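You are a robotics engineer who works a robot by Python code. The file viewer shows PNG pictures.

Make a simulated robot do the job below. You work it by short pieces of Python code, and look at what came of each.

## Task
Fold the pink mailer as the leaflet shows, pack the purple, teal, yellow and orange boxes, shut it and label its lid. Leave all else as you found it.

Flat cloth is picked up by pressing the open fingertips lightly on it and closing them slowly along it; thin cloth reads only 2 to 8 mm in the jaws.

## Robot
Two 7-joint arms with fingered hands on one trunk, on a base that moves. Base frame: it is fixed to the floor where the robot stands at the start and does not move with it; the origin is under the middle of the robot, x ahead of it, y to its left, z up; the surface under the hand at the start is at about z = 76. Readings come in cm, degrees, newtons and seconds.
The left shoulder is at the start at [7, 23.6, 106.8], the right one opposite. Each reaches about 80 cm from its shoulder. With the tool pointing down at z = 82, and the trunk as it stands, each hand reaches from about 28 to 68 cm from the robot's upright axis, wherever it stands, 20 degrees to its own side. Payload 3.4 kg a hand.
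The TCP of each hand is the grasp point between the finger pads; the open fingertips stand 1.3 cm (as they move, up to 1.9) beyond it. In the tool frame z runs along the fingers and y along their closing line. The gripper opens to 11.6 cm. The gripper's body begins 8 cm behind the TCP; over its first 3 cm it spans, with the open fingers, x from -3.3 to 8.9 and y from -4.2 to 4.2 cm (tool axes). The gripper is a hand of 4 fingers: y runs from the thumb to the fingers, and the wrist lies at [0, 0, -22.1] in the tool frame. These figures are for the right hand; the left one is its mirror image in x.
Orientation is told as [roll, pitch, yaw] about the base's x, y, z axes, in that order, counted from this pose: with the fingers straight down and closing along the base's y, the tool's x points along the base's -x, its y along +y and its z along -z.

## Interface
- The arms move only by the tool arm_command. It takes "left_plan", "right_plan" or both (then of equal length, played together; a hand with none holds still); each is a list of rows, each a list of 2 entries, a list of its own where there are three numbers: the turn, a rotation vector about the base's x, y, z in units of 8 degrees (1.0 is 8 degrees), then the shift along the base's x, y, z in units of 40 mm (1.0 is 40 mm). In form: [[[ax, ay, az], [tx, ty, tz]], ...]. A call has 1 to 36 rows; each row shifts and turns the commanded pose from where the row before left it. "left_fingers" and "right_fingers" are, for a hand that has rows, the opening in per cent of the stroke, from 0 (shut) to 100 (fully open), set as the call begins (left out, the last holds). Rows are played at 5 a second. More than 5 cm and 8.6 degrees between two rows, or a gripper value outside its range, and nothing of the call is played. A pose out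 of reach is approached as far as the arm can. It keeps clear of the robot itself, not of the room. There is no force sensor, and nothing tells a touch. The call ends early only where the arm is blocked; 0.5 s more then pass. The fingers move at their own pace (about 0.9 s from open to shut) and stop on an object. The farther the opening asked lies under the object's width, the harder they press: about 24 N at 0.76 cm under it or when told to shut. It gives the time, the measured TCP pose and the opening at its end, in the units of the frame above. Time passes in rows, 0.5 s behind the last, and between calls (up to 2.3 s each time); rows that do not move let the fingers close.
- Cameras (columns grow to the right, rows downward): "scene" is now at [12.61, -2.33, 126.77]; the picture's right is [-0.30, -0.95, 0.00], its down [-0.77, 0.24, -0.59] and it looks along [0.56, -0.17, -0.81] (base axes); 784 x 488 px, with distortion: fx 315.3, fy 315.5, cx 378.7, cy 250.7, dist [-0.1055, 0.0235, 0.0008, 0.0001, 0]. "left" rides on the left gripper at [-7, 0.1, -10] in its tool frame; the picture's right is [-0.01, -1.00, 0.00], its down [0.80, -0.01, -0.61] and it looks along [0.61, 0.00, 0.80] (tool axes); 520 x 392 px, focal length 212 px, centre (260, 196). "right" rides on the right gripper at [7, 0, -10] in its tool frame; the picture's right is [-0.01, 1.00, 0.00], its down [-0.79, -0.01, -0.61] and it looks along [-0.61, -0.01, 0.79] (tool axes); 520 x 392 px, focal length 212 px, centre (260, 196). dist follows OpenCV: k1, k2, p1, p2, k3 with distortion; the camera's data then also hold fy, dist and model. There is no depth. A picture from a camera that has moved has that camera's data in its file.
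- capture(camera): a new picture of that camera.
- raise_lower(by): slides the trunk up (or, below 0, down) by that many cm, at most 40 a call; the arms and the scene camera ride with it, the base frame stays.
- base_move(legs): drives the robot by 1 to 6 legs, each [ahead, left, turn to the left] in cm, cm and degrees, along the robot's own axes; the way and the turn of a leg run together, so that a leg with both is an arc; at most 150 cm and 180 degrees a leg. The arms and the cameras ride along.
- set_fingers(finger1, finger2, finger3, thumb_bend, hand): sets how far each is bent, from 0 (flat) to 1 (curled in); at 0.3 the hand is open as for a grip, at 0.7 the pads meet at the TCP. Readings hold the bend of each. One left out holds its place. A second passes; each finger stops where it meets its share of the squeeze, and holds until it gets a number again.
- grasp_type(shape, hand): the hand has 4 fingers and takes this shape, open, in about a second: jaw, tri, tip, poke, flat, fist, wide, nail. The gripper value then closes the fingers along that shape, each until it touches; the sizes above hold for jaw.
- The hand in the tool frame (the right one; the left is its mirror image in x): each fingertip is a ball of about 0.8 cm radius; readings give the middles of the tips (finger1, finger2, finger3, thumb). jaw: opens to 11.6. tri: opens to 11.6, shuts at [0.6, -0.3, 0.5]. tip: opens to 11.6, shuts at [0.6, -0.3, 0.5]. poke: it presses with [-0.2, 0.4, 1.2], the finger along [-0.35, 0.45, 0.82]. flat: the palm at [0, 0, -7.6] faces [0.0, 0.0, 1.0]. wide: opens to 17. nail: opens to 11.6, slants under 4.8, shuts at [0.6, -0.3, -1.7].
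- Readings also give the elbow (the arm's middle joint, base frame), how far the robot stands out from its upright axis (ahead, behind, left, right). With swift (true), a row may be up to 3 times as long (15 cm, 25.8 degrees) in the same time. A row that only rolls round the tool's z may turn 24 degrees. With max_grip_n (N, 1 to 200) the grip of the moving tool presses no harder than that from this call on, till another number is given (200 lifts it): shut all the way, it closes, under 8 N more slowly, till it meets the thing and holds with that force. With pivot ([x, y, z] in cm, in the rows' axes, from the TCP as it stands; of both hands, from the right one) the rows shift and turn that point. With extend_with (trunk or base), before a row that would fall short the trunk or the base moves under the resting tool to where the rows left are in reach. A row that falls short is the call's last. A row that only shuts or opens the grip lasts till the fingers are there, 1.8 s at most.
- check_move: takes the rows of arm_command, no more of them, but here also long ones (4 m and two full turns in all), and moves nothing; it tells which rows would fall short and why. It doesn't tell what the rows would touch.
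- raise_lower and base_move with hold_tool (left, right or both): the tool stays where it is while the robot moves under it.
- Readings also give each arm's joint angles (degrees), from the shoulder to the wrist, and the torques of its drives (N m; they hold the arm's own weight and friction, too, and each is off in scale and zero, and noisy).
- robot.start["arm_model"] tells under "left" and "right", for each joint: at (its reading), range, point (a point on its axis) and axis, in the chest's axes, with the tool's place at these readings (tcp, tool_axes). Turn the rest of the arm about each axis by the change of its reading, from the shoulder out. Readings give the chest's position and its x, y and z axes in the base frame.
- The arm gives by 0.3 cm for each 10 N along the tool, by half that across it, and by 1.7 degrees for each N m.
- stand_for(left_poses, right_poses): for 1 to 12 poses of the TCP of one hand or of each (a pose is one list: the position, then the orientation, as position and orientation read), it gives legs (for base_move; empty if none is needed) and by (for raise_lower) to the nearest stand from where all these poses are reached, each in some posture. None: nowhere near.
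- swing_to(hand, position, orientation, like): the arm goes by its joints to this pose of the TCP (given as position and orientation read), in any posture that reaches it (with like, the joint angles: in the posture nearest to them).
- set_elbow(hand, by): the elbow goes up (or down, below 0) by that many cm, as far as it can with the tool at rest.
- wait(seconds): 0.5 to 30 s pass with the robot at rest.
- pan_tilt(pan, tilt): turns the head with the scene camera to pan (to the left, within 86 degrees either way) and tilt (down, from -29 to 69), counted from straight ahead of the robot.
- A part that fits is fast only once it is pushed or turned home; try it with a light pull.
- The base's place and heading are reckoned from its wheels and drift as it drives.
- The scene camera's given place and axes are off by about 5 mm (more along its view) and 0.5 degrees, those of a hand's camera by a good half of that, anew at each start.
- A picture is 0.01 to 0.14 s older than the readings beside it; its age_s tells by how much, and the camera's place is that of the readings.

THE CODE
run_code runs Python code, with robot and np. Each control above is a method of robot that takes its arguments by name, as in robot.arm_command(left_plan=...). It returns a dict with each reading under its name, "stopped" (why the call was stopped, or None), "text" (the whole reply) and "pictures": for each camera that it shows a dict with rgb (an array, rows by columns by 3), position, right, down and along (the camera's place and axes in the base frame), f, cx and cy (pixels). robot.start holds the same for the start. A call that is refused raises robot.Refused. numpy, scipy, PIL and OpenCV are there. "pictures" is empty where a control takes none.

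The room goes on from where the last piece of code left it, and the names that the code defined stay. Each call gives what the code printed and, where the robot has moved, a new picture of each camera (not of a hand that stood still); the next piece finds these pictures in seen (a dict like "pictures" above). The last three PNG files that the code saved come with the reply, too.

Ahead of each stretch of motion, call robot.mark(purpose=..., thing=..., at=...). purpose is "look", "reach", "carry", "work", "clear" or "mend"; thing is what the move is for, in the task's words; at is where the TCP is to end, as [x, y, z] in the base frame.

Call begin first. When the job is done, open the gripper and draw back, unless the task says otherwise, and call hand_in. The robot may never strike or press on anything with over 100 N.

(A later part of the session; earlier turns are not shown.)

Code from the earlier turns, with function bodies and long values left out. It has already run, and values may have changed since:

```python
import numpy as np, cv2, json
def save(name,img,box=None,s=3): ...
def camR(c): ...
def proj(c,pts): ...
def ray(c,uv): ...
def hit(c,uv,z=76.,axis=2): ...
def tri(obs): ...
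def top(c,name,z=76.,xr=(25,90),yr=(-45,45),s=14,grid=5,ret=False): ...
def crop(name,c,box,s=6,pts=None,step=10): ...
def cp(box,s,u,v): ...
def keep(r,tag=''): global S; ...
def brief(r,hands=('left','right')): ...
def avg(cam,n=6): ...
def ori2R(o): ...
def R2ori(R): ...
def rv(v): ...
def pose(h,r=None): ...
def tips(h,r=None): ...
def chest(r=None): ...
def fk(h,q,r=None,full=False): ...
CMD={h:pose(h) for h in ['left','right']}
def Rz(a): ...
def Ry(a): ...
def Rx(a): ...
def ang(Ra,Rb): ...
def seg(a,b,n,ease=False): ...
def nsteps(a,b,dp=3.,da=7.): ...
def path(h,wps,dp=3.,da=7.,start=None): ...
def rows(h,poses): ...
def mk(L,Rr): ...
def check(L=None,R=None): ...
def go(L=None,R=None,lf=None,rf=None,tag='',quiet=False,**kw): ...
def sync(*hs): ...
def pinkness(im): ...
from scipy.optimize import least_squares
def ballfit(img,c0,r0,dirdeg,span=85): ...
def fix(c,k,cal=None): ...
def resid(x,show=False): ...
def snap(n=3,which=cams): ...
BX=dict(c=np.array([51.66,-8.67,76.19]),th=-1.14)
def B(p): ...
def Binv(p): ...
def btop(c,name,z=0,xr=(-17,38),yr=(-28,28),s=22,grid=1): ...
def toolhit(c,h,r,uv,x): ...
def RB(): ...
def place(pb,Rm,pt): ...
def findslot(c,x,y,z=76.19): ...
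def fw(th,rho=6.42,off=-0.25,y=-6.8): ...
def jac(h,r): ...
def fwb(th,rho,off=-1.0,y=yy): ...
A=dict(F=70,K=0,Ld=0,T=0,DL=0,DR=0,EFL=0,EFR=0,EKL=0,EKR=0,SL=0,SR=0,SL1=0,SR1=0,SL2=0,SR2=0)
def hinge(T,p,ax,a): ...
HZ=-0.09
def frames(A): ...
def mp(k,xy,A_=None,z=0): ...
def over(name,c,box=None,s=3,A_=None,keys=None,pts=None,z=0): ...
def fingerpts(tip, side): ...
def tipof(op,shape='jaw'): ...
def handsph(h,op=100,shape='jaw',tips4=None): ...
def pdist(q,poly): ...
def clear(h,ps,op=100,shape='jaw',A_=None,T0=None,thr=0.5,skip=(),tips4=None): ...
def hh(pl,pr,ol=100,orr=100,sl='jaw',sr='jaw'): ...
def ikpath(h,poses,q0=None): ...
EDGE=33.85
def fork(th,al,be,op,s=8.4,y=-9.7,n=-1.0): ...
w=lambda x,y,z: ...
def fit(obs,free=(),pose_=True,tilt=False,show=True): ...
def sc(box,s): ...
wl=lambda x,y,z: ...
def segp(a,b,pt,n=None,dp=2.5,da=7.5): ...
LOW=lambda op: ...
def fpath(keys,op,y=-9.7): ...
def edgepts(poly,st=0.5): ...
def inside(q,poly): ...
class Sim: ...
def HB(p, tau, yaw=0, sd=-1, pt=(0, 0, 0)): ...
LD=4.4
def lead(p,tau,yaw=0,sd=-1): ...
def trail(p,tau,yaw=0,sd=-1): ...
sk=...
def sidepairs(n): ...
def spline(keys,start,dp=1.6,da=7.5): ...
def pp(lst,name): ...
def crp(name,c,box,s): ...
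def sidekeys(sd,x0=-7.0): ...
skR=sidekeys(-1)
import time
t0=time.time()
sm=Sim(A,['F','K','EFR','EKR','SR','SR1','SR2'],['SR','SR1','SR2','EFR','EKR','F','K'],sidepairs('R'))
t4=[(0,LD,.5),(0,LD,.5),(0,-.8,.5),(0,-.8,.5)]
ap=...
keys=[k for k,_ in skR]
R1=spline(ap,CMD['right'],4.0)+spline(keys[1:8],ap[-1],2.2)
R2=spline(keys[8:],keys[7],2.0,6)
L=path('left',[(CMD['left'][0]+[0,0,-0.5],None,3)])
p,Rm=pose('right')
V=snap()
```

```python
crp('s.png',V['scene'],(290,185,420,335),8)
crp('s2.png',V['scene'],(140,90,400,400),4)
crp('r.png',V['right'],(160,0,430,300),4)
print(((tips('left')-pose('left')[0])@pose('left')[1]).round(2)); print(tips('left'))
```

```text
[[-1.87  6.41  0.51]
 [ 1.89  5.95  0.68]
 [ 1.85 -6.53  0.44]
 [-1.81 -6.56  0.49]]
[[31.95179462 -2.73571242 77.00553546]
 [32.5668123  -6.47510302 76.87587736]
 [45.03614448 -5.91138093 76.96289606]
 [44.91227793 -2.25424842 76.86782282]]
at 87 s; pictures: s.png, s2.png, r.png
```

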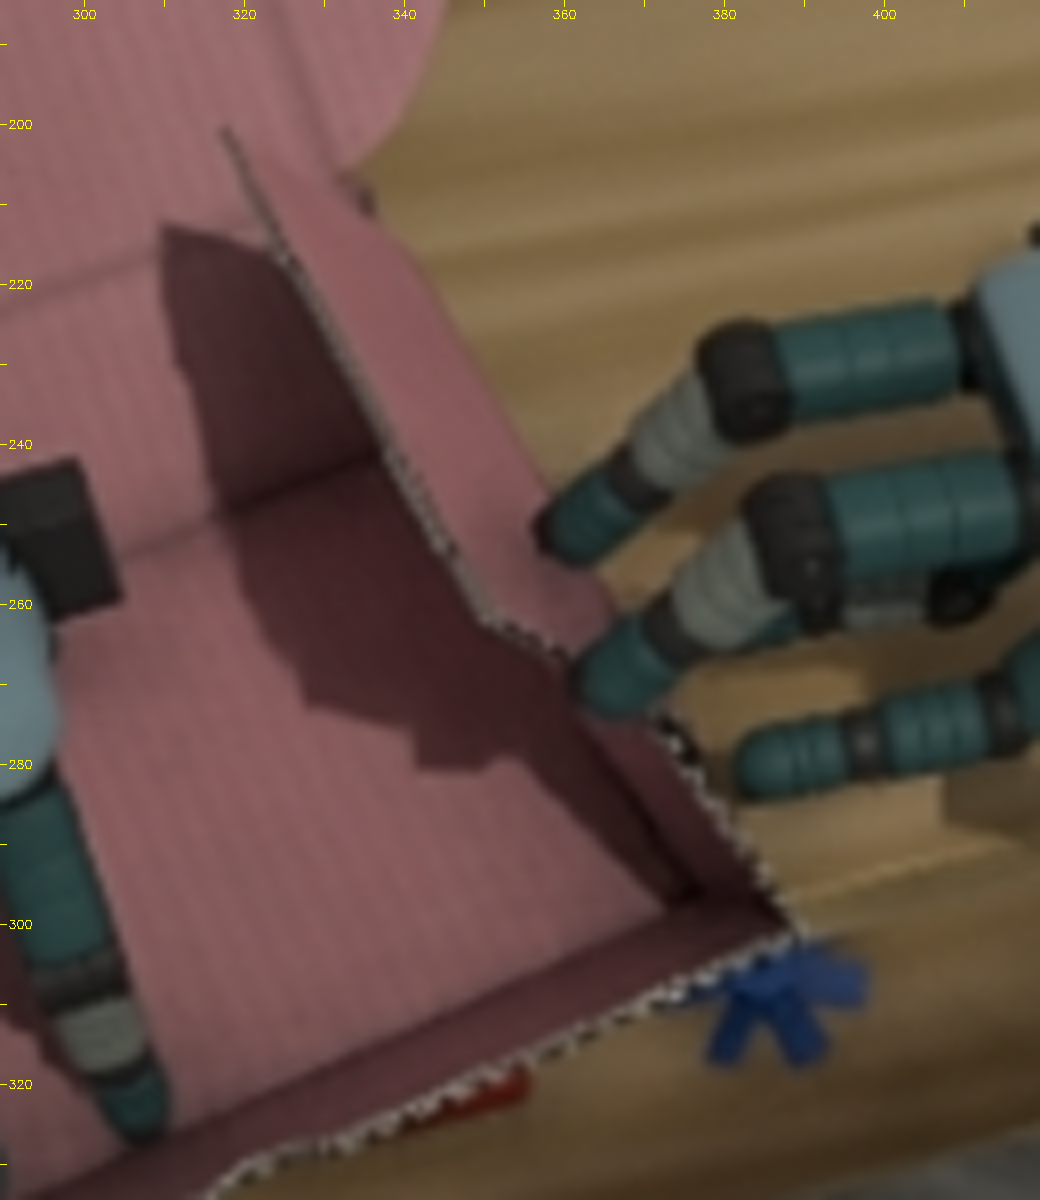

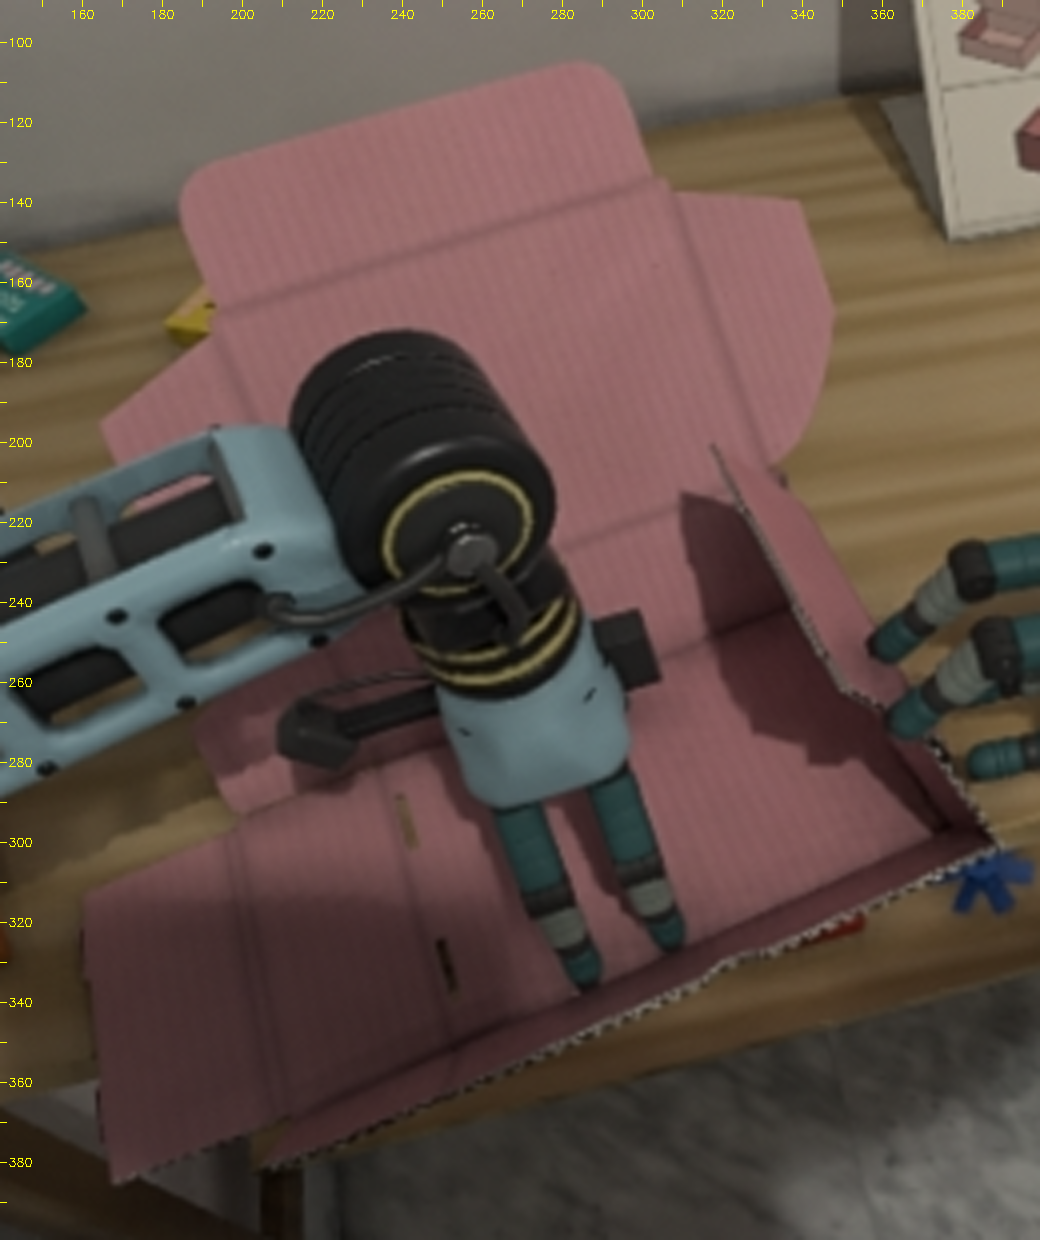

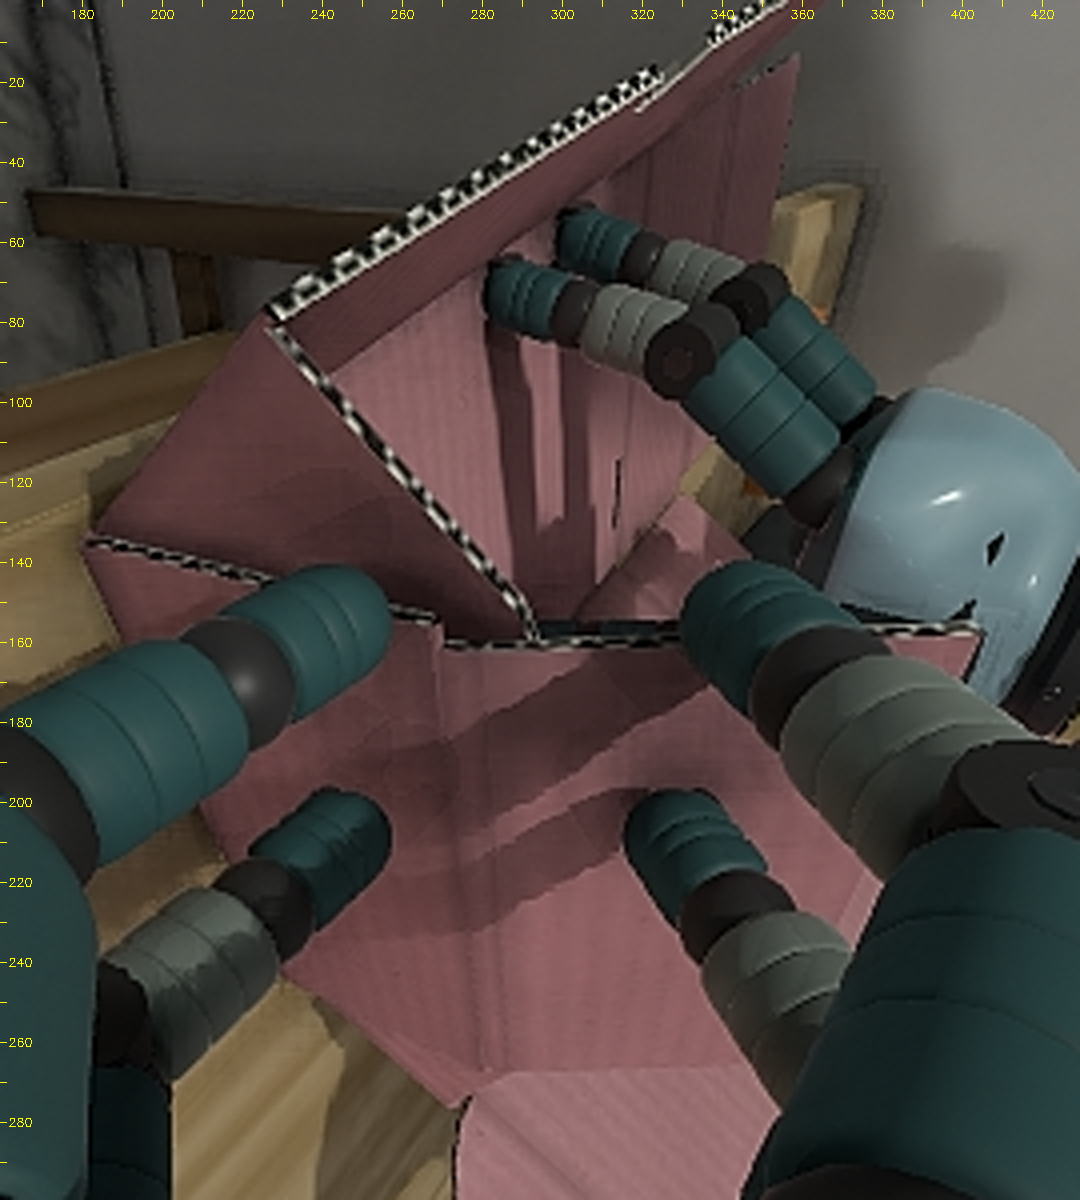

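```python
c=V['scene']; cl=V['left']; cr=V['right']
BX['th']=10; A.update(SR=80,SR1=15,SR2=15,F=65,K=65)
obs=[(c,(240.7,295),'base',(4.05,11.2)),(c,(251,330.5),'base',(-4.05,11.2)),
(c,(160,314),'SL2',(7.15,26.1)),(c,(167.5,385),'SL2',(-7.15,26.1)),
(cl,(150.5,18),'base',(-4.05,11.2)),
(c,(333,206.5),'K',(14.4,-11.55)),(c,(390,301),'F',(-14.4,-11.55)),
(c,(317.5,200.5),'SR2',(7.15,-26.1)),(c,(349.5,262.5),'SR2',(-7.15,-26.1)),
(c,(339,140),'DR',(26.7,-16.8)),(c,(165,196),'DL',(26.7,16.8)),(c,(303,134.5),'Ld',(29.45,-10.4)),(c,(194,168),'Ld',(29.45,10.4)),
(cr,(181,135),'SR',(-7.8,-11.78,-.1)),(cr,(269,154),'SR',(-7.8,-18.75,-.1)),(cr,(404,157),'SR2',(-7.15,-26.1,-.1)),(cr,(227,79),'F',(-14.5,-11.55,-.1)),(cr,(274,276),'SR',(7.8,-18.75,-.19))]
fit(obs,free=('F','K','Ld','SR','SR1','SR2'))
A['EFR']=A['EKR']=80
over('s.png',V['scene'],(140,90,440,400),3.5)
over('r.png',V['right'],(160,0,430,300),4)
print(Binv(tips('left')).round(2),Binv(tips('right')).round(2))
T_=np.linalg.inv(frames(A)['SR2']); print((np.c_[Binv(tips('right')),np.ones(4)]@T_.T).round(2))
```

```text
pose [39.74 -7.16  9.34] {'F': 51.8, 'K': 43.5, 'Ld': 8.3, 'SR': 93.8, 'SR1': -5.0, 'SR2': 37.5} res [0.8 1.1 1.8 0.6 0.9 1.3 0.7 0.8 1.1 0.2 0.8 1.2 0.6 0.2 5.4 0.2 0.1 9.4]
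[[-6.97  5.63  0.77]
 [-6.97  1.84  0.64]
 [ 5.43  0.37  0.72]
 [ 5.9   4.    0.63]] [[ -7.83  -9.21  10.47]
 [ -4.13 -10.31  10.43]
 [ -4.78 -13.16   6.13]
 [ -8.47 -12.34   6.01]]
[[ -7.83 -23.03  -0.17   1.  ]
 [ -4.13 -22.34  -1.03   1.  ]
 [ -4.78 -17.18  -0.77   1.  ]
 [ -8.47 -17.58  -0.05   1.  ]]
at 87 s; pictures: s.png, r.png
```

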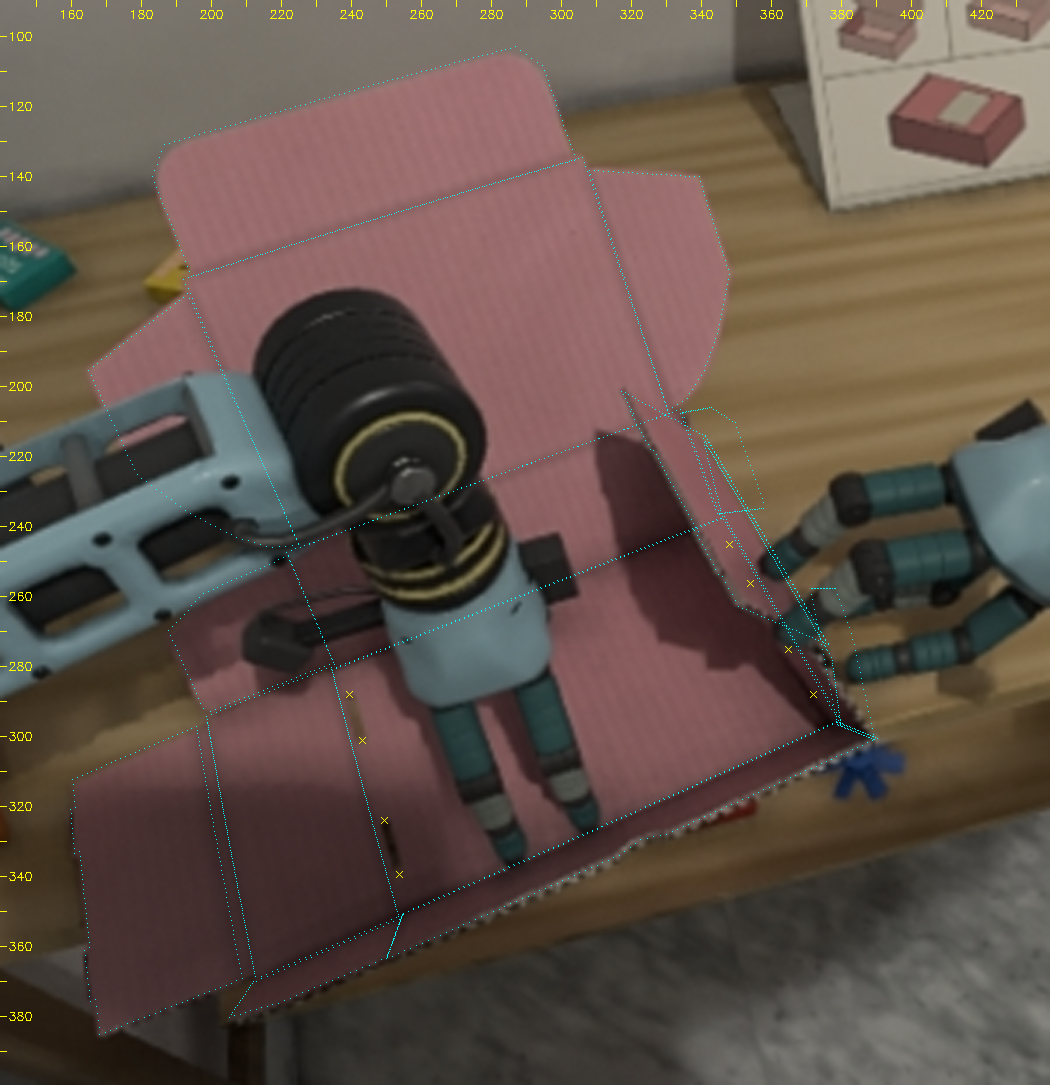

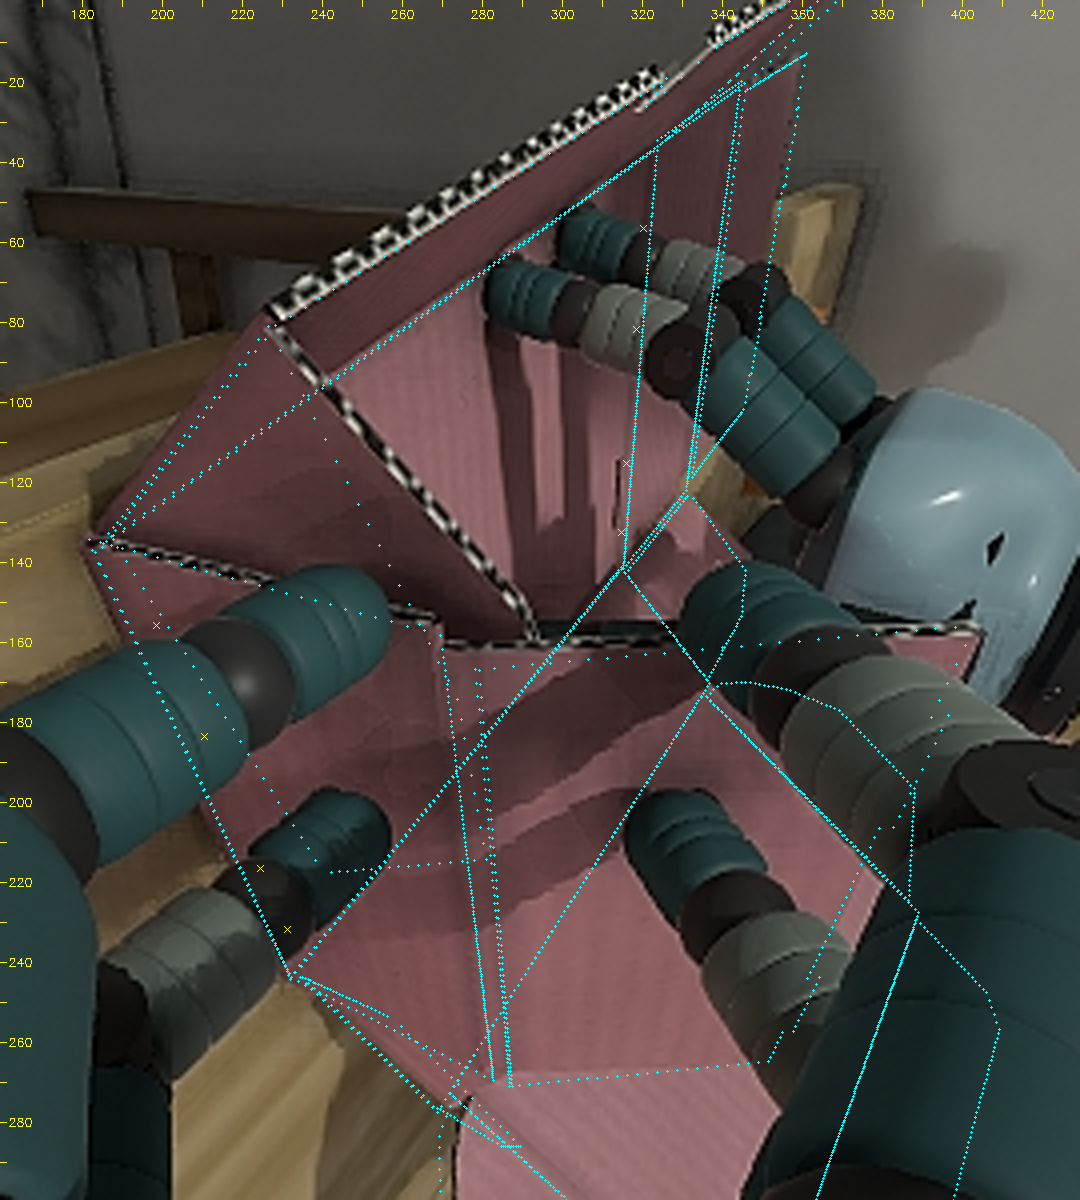

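```python
def fit2(obs,lines,free,eq=(),show=True,pose_=True):
    c0=BX['c'].copy(); x0=[c0[0],c0[1],BX['th']]+[A[k] for k in free]
    def res(x):
        A2=dict(A); A2.update(dict(zip(free,x[3:]))); out=[]
        W=lambda k,xy: np.array([x[0],x[1],c0[2]])+Rz(x[2])@mp(k,xy[:2],A2,xy[2] if len(xy)>2 else 0)[0]
        for c,uv,k,xy in obs: out+=list(proj(c,W(k,xy))[0]-uv)
        for c,uv,k,a,b in lines:
            pa,pb=W(k,a),W(k,b); d=ray(c,uv); d=np.ravel(d); n=np.cross(pa-c['position'],pb-c['position']); n/=np.linalg.norm(n)
            out.append(n@d/np.linalg.norm(d)*c['f'])
        for a,b,w in eq: out.append((A2[a]-A2[b])*w)
        out+=list((np.array(x[:3])-x0[:3])*(0.01 if pose_ else 100)); out+=list((np.array(x[3:])-x0[3:])*0.003)
        return np.array(out)
    x=least_squares(res,x0,loss='soft_l1').x
    BX['c']=np.array([x[0],x[1],c0[2]]); BX['th']=x[2]; A.update(dict(zip(free,x[3:])))
    r_=res(x)
    if show: print('pose',x[:3].round(2),{k:round(float(A[k]),1) for k in free},'res',np.linalg.norm(r_[:2*len(obs)].reshape(-1,2),axis=1).round(1),r_[2*len(obs):2*len(obs)+len(lines)].round(1))
ob2=obs[:-5]+[obs[-5],obs[-3],obs[-2]]
lines=[(cr,(260,118.5),'EFR',(-14.3,-11.55,-.1),(-14.0,-16.3,-.1)),(cr,(290,154),'EFR',(-14.3,-11.55,-.1),(-14.0,-16.3,-.1)),
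(cr,(273,200),'SR',(-7.8,-18.75,-.19),(7.8,-18.75,-.19)),(cr,(280,265),'SR',(-7.8,-18.75,-.19),(7.8,-18.75,-.19)),
(cr,(281,200),'SR1',(-7.8,-19.35,-.19),(7.8,-19.35,-.19)),(cr,(285,265),'SR1',(-7.8,-19.35,-.19),(7.8,-19.35,-.19)),
(cr,(215,143),'SR',(-7.8,-11.78,-.1),(-7.8,-18.75,-.1)),(cr,(265,153.5),'SR',(-7.8,-11.78,-.1),(-7.8,-18.75,-.1))]
A['EFR']=95
fit2(ob2,lines,('F','K','Ld','SR','SR1','SR2','EFR'),eq=[('SR1','SR2',0.3)])
A['EKR']=A['EFR']
over('r.png',V['right'],(160,0,430,300),4,keys=['SR','SR1','SR2','EFR','EKR','F','K'])
over('s.png',V['scene'],(290,185,420,335),8,keys=['SR','SR1','SR2','EFR','EKR','F','K'])
im=V['left']['rgb'].astype(float); cc=dict(V['left']); cc['rgb']=np.clip(im*1.8,0,255).astype(np.uint8)
over('l.png',cc,(150,240,400,330),4,keys=['SR','EFR','EKR'])
```

```text
pose [39.74 -7.15  9.32] {'F': 51.9, 'K': 43.6, 'Ld': 8.2, 'SR': 93.2, 'SR1': 15.7, 'SR2': 16.3, 'EFR': 102.4} res [0.8 1.1 1.8 0.5 1.1 1.3 0.6 0.9 0.9 0.3 0.8 1.2 0.6 0.1 1.3 0.3] [-1.   0.4 -0.5  0.8  0.7  1.7 -1.5 -5.1]
at 87 s; pictures: r.png, s.png, l.png
```

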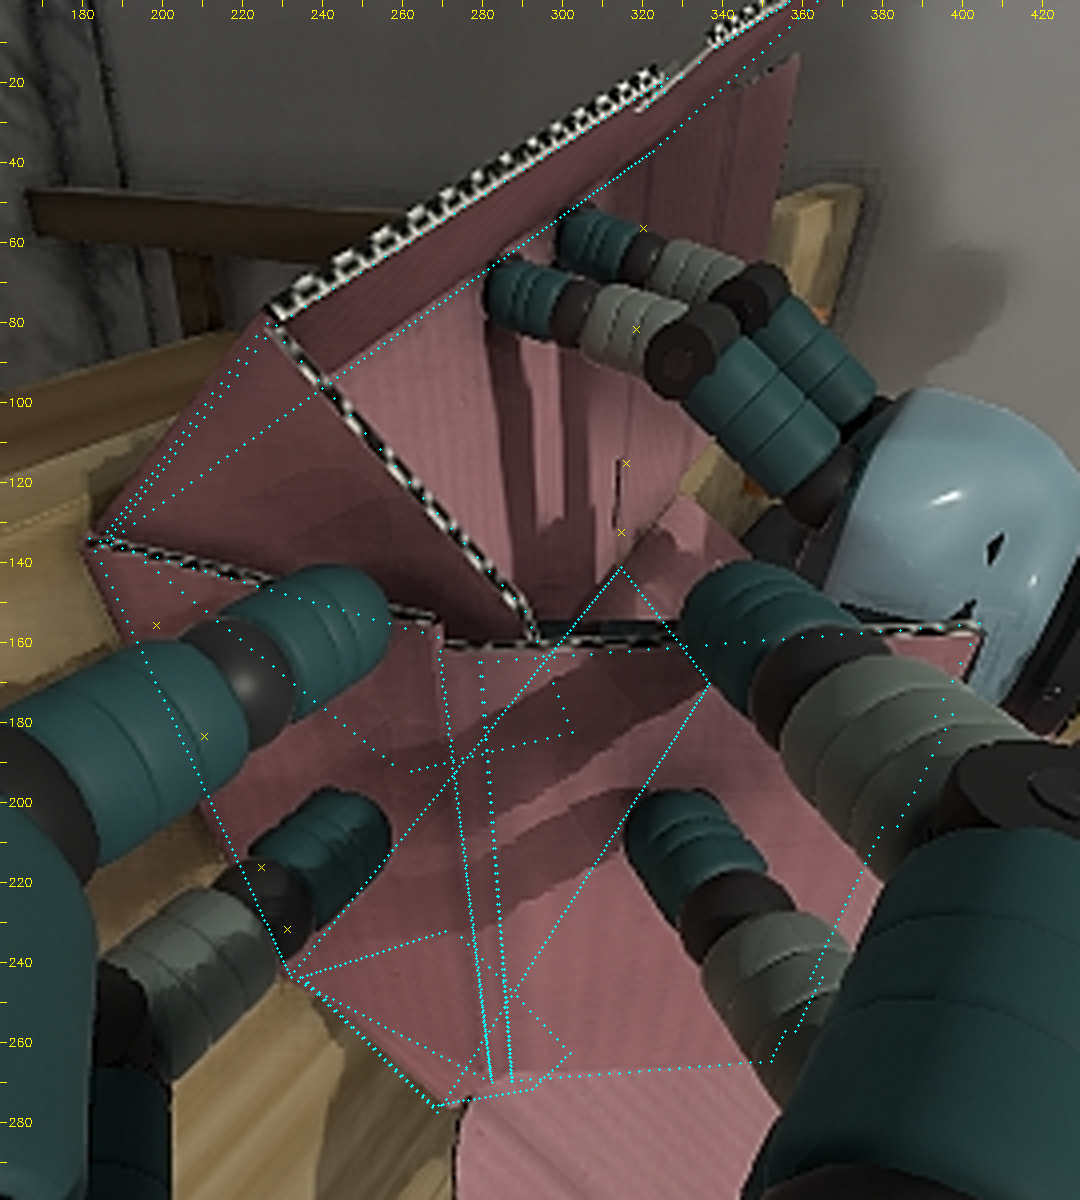

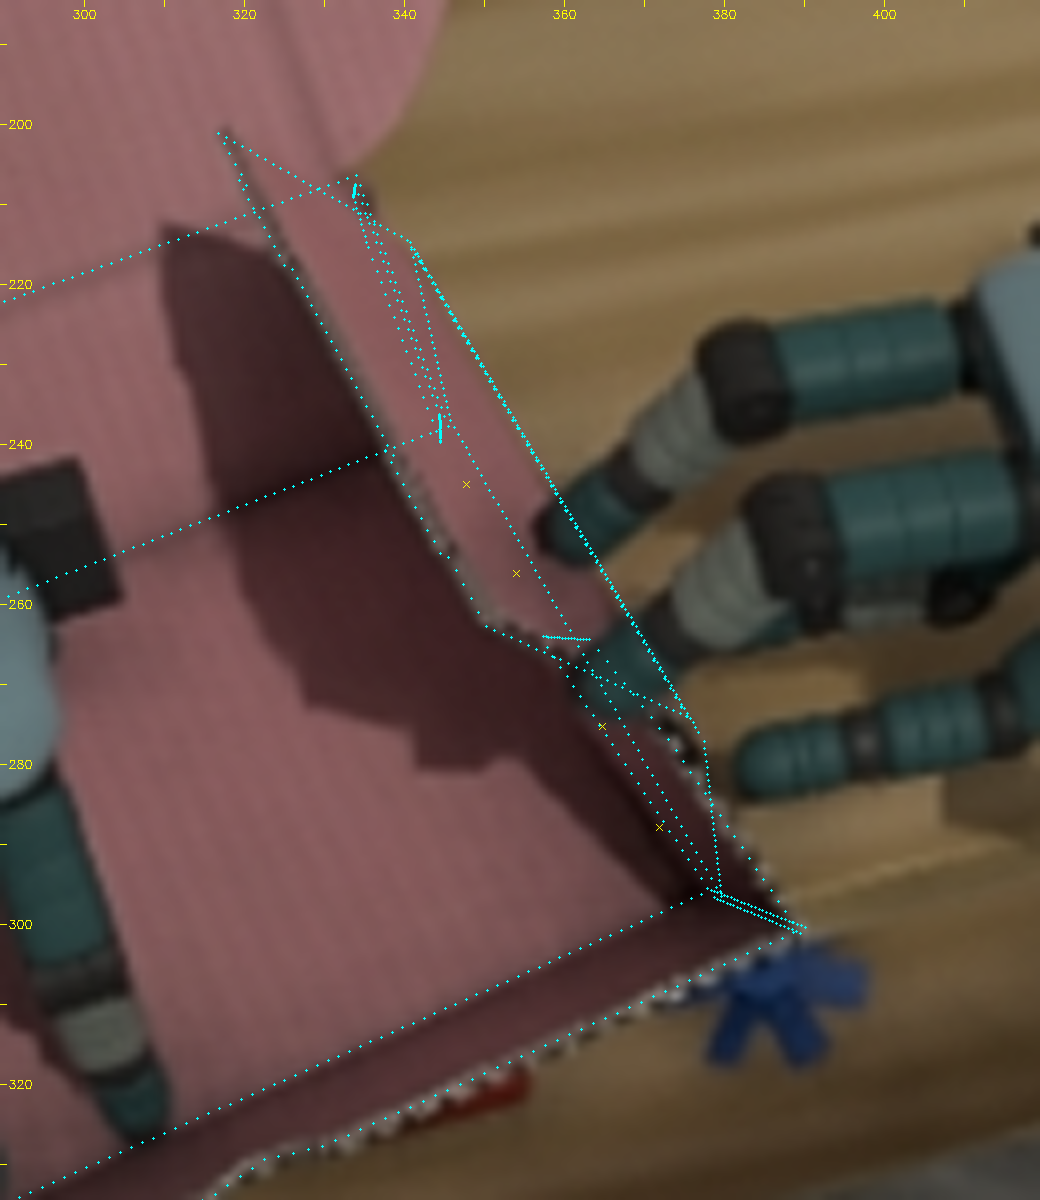

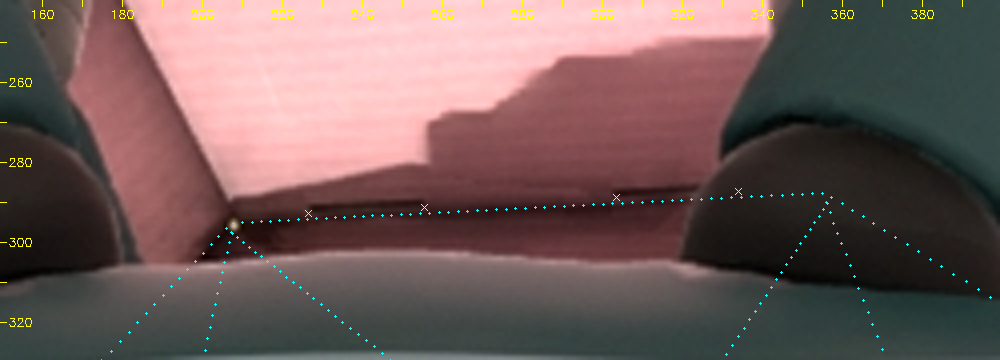

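```python
ob3=[o for o in ob2 if o[2]!='K']
for Ld in (-2,3,8):
    A['Ld']=Ld; A['K']=52-Ld
    fit2(ob2,lines[:6],('F','K','SR','SR1','SR2','EFR'),eq=[('SR1','SR2',0.3)])
A['Ld']=-2;fit2(ob2,lines[:6],('F','K','SR','SR1','SR2','EFR'),eq=[('SR1','SR2',0.3)])
def bright(c,g=1.6):
    cc=dict(c); cc['rgb']=np.clip(c['rgb'].astype(float)*g,0,255).astype(np.uint8); return cc
over('r.png',bright(V['right']),(200,100,400,340),5,keys=['K','Ld','DR','EKR','EKL'])
over('l.png',bright(V['left'],2),(0,0,520,392),2,keys=['K','Ld','DR','EKR','EKL','F','T'])
over('s.png',V['scene'],(160,180,360,320),5,keys=['K','Ld','DR','EKR','EKL','F','T'])
```

```text
pose [39.75 -7.14  9.38] {'F': 51.7, 'K': 49.9, 'SR': 92.5, 'SR1': 16.6, 'SR2': 16.8, 'EFR': 102.4} res [0.7 1.1 1.7 0.5 1.2 1.9 0.6 0.9 1.  0.2 1.  0.9 0.5 0.3 0.2 0.2] [-1.2  0.4 -1.2  0.5  0.   1.3]
pose [39.75 -7.14  9.38] {'F': 51.7, 'K': 46.7, 'SR': 92.5, 'SR1': 16.6, 'SR2': 16.8, 'EFR': 102.4} res [0.7 1.1 1.7 0.5 1.2 1.5 0.6 0.9 1.  0.1 1.  0.9 0.5 0.3 0.2 0.2] [-1.2  0.4 -1.2  0.4 -0.   1.3]
pose [39.75 -7.14  9.38] {'F': 51.7, 'K': 43.6, 'SR': 92.5, 'SR1': 16.6, 'SR2': 16.8, 'EFR': 102.4} res [0.8 1.1 1.8 0.5 1.2 1.2 0.6 0.9 0.9 0.1 0.8 1.  0.6 0.3 0.2 0.2] [-1.2  0.4 -1.2  0.5  0.   1.3]
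pose [39.75 -7.14  9.38] {'F': 51.7, 'K': 49.9, 'SR': 92.5, 'SR1': 16.6, 'SR2': 16.8, 'EFR': 102.4} res [0.7 1.1 1.7 0.5 1.2 1.9 0.6 0.9 1.  0.2 1.  0.9 0.5 0.3 0.2 0.2] [-1.2  0.4 -1.2  0.5  0.   1.3]
at 87 s; pictures: r.png, l.png, s.png
```

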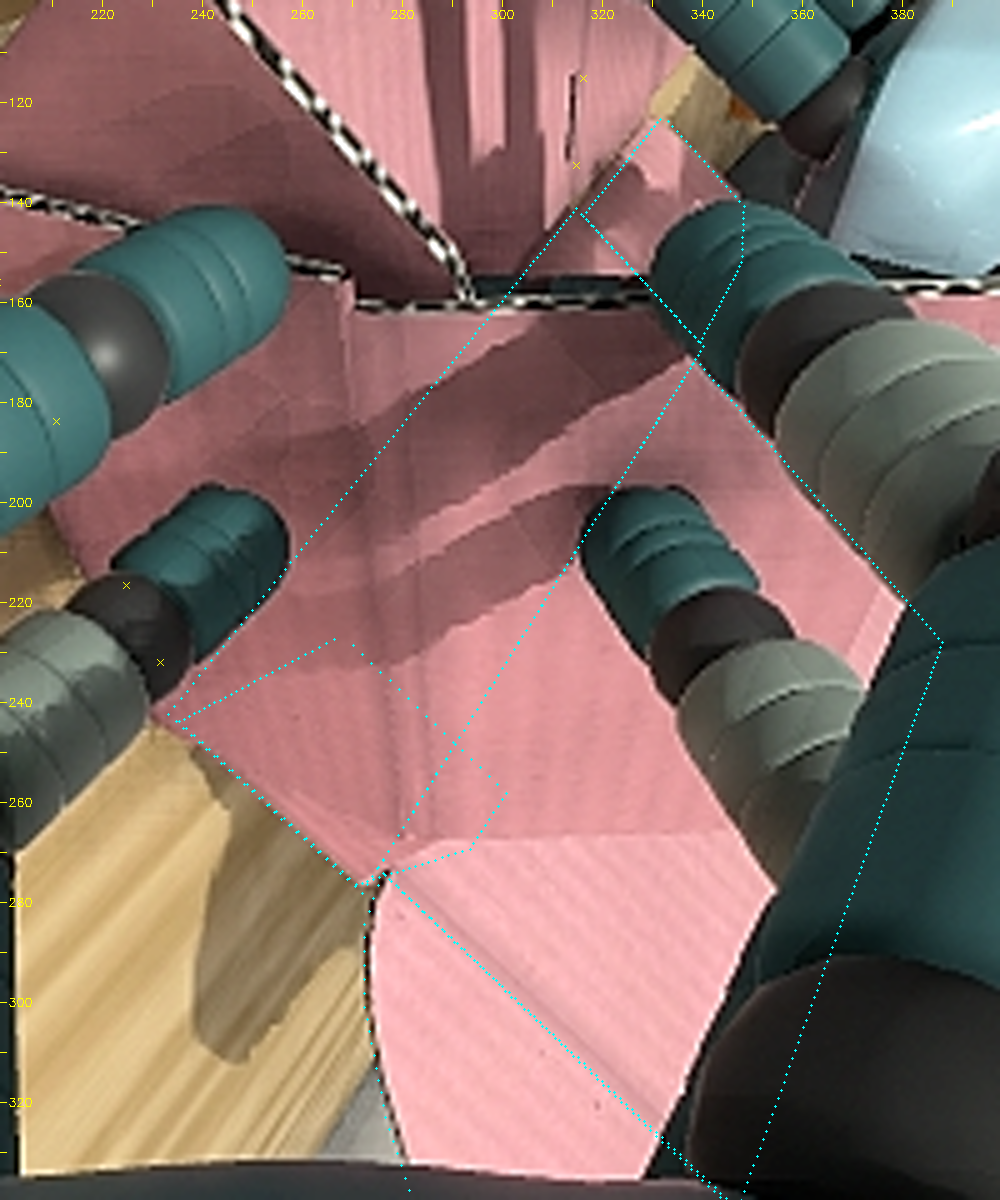

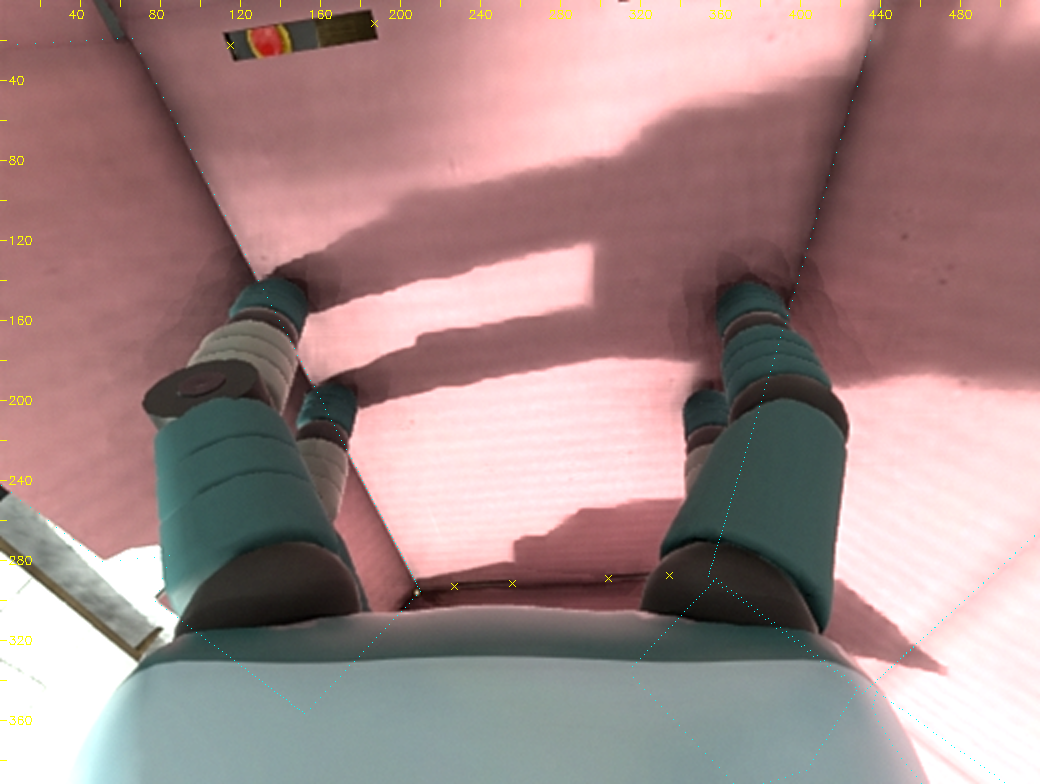

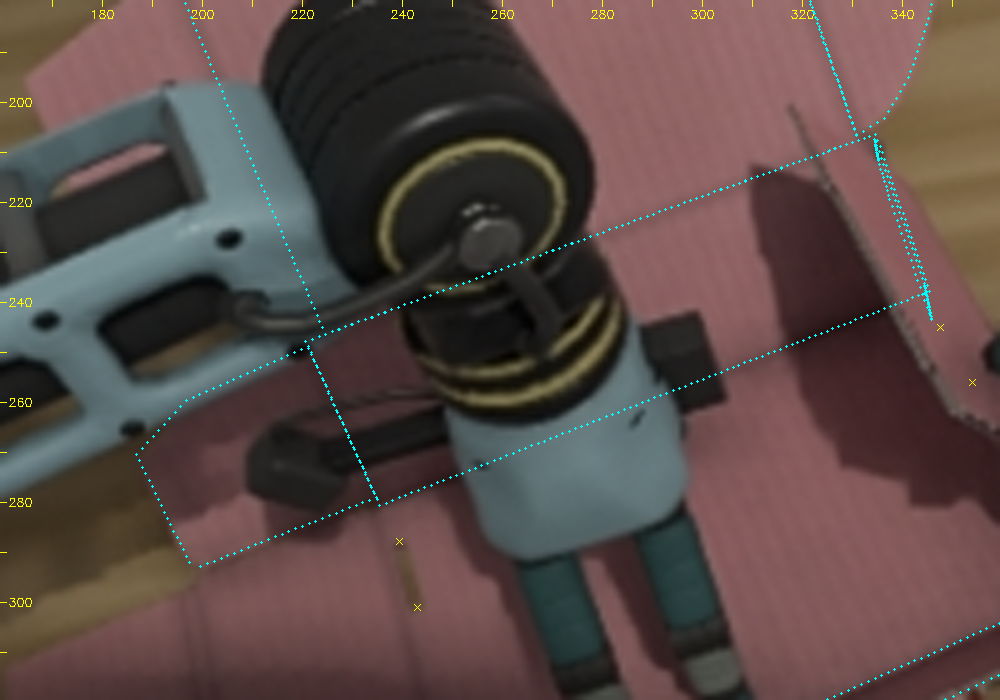

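```python
from scipy.optimize import minimize
print(HZ)
for op in (100,80,60,40,20,0):
    t=tipof(op,'jaw'); print(op,[np.round(x,2) for x in fingerpts(t,1)])
# ear: u along wall, v out
EPT=np.array([[0.35,6.85],[0.65,7.15],[5.15,7.15],[5.75,5.95],[6.35,4.75],[6.45,3.2],[6.55,1.6],[6.65,0.1]])
def earpts(F,E):
    F,E=np.radians([F,E]); u,v=EPT.T; vp=v*np.sin(E)
    return np.c_[-7.65-u*np.cos(F)+vp*np.sin(F),-11.55-v*np.cos(E),u*np.sin(F)+vp*np.cos(F)]
def sidefr(s,a,b):
    o=np.array([-11.78,0]); out=[]
    for an,l in ((s,6.97),(s+a,0.6),(s+a+b,6.75)):
        t=np.array([-np.cos(np.radians(an)),np.sin(np.radians(an))]); n=np.array([t[1],-t[0]]); out.append((o,t,n,l)); o=o+t*l
    return out
def contacts(P,fr):
    d=np.full(len(P),9.); loc=np.zeros((len(P),2)); base=0
    for o,t,n,l in fr:
        q=P[:,1:]-o; s=q@t; h=q@n; m=(s>-0.1)&(s<l+0.1)&(h<d)&(h>-0.6)&(abs(P[:,0])<7.6)
        d[m]=h[m]; loc[m]=np.c_[P[:,0],s+base][m]; base+=l
    return d-0.19,loc,
def simear(F,E,rF,rE,seq,mu,rev=0.0,kc=200,show=8):
    N=np.zeros(len(EPT)); out=[]; fr0=sidefr(*seq[0]); _,l0=contacts(earpts(F,E),fr0)
    for i,s in enumerate(seq):
        fr=sidefr(*s)
        for it in range(3):
            def en(x):
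                P=earpts(*x); d,l=contacts(P,fr); pe=np.maximum(-d,0)
                return (0.8*(x[0]-rF)**2+0.22*(x[1]-rE)**2)*np.pi/360+kc/2*(pe**2).sum()+mu*(N*np.sqrt(((l-l0)**2).sum(1)+1e-5)*(d<0.3)).sum()
            x=minimize(en,[F,E],method='Nelder-Mead',options=dict(xatol=.01,fatol=1e-6,initial_simplex=[[F,E],[F+.5,E],[F,E+.5]])).x
            d,l=contacts(earpts(*x),fr); N=0.5*N+0.5*kc*np.maximum(-d,0)
        if x[0]<F and x[0]<rF: rF+=rev*(x[0]-F)
        F,E=x; l0=l; rF=max(rF,0.6*(F-24)); rE=max(rE,0.6*(E-24))
        out.append((*s,F,E,rF,N.sum()))
    return np.array(out)
seq1=[(s,16.5*max(0,(s-10)/82.5),16.5*max(0,(s-10)/82.5)) for s in np.arange(10,92.6,1.5)]
for F0 in (68.6,55):
  for rev in (0,0.6):
    for mu in (0.2,0.35,0.6,1.0,1.5):
        o=simear(F0,46,F0,46,seq1,mu,rev); print(F0,rev,mu,'min',o[:,3].min().round(1),'end',o[-1,3:].round(1))
```

```text
-0.09
100 [array([ 2.9, -8.5]), array([ 4.85, -4.33]), array([6.6, 0.5])]
80 [array([ 2.9, -8.5]), array([ 5.25, -4.55]), array([5.44, 0.5 ])]
60 [array([ 2.9, -8.5]), array([ 5.13, -4.48]), array([4.28, 0.5 ])]
40 [array([ 2.9, -8.5]), array([ 4.74, -4.28]), array([3.12, 0.5 ])]
20 [array([ 2.9, -8.5]), array([ 4.12, -4.06]), array([1.96, 0.5 ])]
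0 [array([ 2.9, -8.5]), array([ 3.25, -3.91]), array([0.8, 0.5])]
68.6 0 0.2 min 63.0 end [68.  96.9 68.6  2.8]
68.6 0 0.35 min 61.5 end [65.7 97.5 68.6  3.1]
68.6 0 0.6 min 58.7 end [63.6 98.  68.6  3.7]
68.6 0 1.0 min 53.2 end [57.3 98.8 68.6  4.3]
68.6 0 1.5 min 47.6 end [49.4 99.4 68.6  4. ]
68.6 0.6 0.2 min 57.0 end [62.5 98.2 61.7  3.1]
68.6 0.6 0.35 min 54.2 end [58.2 98.8 60.   3.3]
68.6 0.6 0.6 min 49.1 end [51.3 99.2 56.9  2.3]
68.6 0.6 1.0 min 46.2 end [47.  99.9 55.1  3. ]
68.6 0.6 1.5 min 45.5 end [46.2 99.9 54.8  5.6]
55 0 0.2 min 51.0 end [55.2 99.  55.   3.1]
55 0 0.35 min 49.7 end [53.  98.8 55.   2.4]
55 0 0.6 min 47.3 end [49.6 99.5 55.   2.2]
55 0 1.0 min 43.1 end [ 44.1 100.3  55.    2.9]
55 0 1.5 min 39.6 end [ 40.3 100.5  55.    5.5]
55 0.6 0.2 min 46.2 end [49.7 99.5 49.7  2. ]
55 0.6 0.35 min 43.5 end [ 45.6 100.1  48.1   2.1]
55 0.6 0.6 min 40.5 end [ 41.5 100.5  46.3   2.4]
55 0.6 1.0 min 39.2 end [ 39.9 100.6  45.5   3.4]
55 0.6 1.5 min 38.6 end [ 39.2 100.5  45.2   6.1]
at 87 s; pictures: none, as the robot has not moved
```

```python
for s0 in (92,85,100):
  for rF in (50,55,65):
    for mu in (0.35,0.55,0.8):
        seq2=[(92.5+(s0-92.5)*min(1,(p-33)/15),p/2,p/2) for p in np.arange(33,150,2.0)]
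        o=simear(50,99.5,rF,46,seq2,mu,0)
        print(s0,rF,mu,' | '.join('%d:%d/%d N%.0f'%(2*r[1],r[3],r[4],r[6]) for r in o[[8,16,24,32,40,48,58]]))
```

```text
92 50 0.35 49:51/103 N3 | 65:55/108 N6 | 81:57/120 N14 | 97:67/144 N38 | 113:49/84 N2 | 129:49/84 N0 | 149:49/84 N0
92 50 0.55 49:51/103 N4 | 65:54/109 N8 | 81:57/119 N46 | 97:50/93 N19 | 113:50/91 N1 | 129:50/91 N1 | 149:50/91 N1
92 50 0.8 49:51/103 N5 | 65:53/108 N20 | 81:55/112 N182 | 97:50/91 N1 | 113:50/91 N1 | 129:50/91 N1 | 149:50/91 N1
92 55 0.35 49:53/102 N3 | 65:55/108 N6 | 81:57/120 N13 | 97:67/145 N36 | 113:54/84 N2 | 129:54/84 N0 | 149:54/84 N0
92 55 0.55 49:52/102 N3 | 65:55/108 N10 | 81:59/118 N60 | 97:61/122 N289 | 113:55/90 N1 | 129:55/90 N1 | 149:55/90 N1
92 55 0.8 49:51/102 N5 | 65:54/108 N18 | 81:55/111 N187 | 97:55/90 N1 | 113:55/90 N1 | 129:55/90 N1 | 149:55/90 N1
92 65 0.35 49:54/102 N3 | 65:57/108 N8 | 81:61/119 N22 | 97:74/138 N67 | 113:90/151 N241 | 129:87/119 N75 | 149:87/109 N70
92 65 0.55 49:54/102 N4 | 65:55/108 N11 | 81:59/117 N59 | 97:61/122 N416 | 113:59/98 N0 | 129:61/90 N1 | 149:62/90 N1
92 65 0.8 49:54/102 N6 | 65:55/107 N33 | 81:56/109 N273 | 97:57/111 N152 | 113:64/90 N0 | 129:64/90 N1 | 149:64/90 N1
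85 50 0.35 49:50/94 N3 | 65:53/99 N4 | 81:58/108 N14 | 97:68/126 N58 | 113:96/148 N85 | 129:81/88 N19 | 149:81/88 N107
85 50 0.55 49:50/94 N3 | 65:52/100 N6 | 81:57/108 N22 | 97:61/115 N316 | 113:52/86 N1 | 129:52/86 N1 | 149:52/86 N1
85 50 0.8 49:50/94 N5 | 65:52/100 N14 | 81:54/103 N148 | 97:50/48 N2 | 113:50/48 N0 | 129:50/48 N0 | 149:50/48 N0
85 55 0.35 49:53/93 N2 | 65:57/97 N3 | 81:61/105 N19 | 97:70/120 N58 | 113:91/124 N25 | 129:81/88 N25 | 149:81/88 N112
85 55 0.55 49:51/94 N3 | 65:54/99 N5 | 81:59/107 N29 | 97:62/112 N332 | 113:54/86 N1 | 129:54/86 N1 | 149:54/86 N1
85 55 0.8 49:50/94 N4 | 65:52/99 N12 | 81:55/104 N169 | 97:55/105 N139 | 113:53/86 N1 | 129:53/86 N1 | 149:53/86 N1
85 65 0.35 49:64/88 N2 | 65:65/92 N7 | 81:69/97 N17 | 97:76/101 N29 | 113:79/88 N13 | 129:80/88 N41 | 149:80/87 N123
85 65 0.55 49:61/90 N2 | 65:63/93 N12 | 81:65/97 N80 | 97:65/98 N316 | 113:65/100 N69 | 129:65/91 N87 | 149:65/87 N68
85 65 0.8 49:55/92 N3 | 65:58/96 N8 | 81:59/99 N175 | 97:59/101 N158 | 113:59/88 N0 | 129:59/86 N1 | 149:59/86 N1
100 50 0.35 49:53/114 N5 | 65:55/121 N8 | 81:61/133 N20 | 97:75/159 N100 | 113:50/82 N0 | 129:50/82 N0 | 149:50/82 N0
100 50 0.55 49:52/114 N6 | 65:55/120 N14 | 81:61/131 N51 | 97:51/99 N21 | 113:50/96 N1 | 129:50/96 N1 | 149:50/96 N1
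100 50 0.8 49:52/114 N9 | 65:55/120 N35 | 81:56/122 N224 | 97:51/96 N1 | 113:51/96 N1 | 129:51/96 N1 | 149:51/96 N1
100 55 0.35 49:55/113 N4 | 65:57/120 N8 | 81:61/133 N20 | 97:76/160 N94 | 113:54/83 N0 | 129:54/83 N0 | 149:54/83 N0
100 55 0.55 49:53/114 N5 | 65:56/120 N12 | 81:60/130 N61 | 97:54/65 N2 | 113:54/65 N0 | 129:54/65 N0 | 149:54/65 N0
100 55 0.8 49:53/114 N8 | 65:55/119 N32 | 81:56/122 N217 | 97:56/96 N1 | 113:56/96 N1 | 129:56/96 N1 | 149:56/96 N1
100 65 0.35 49:55/113 N4 | 65:57/120 N7 | 81:62/133 N16 | 97:77/161 N83 | 113:65/94 N0 | 129:65/94 N0 | 149:65/94 N0
100 65 0.55 49:55/113 N5 | 65:57/120 N13 | 81:60/130 N63 | 97:65/94 N3 | 113:65/94 N1 | 129:65/94 N1 | 149:65/94 N1
100 65 0.8 49:55/113 N9 | 65:57/118 N47 | 81:57/120 N245 | 97:66/94 N1 | 113:66/94 N1 | 129:66/94 N1 | 149:66/94 N1
at 87 s; pictures: none, as the robot has not moved
```

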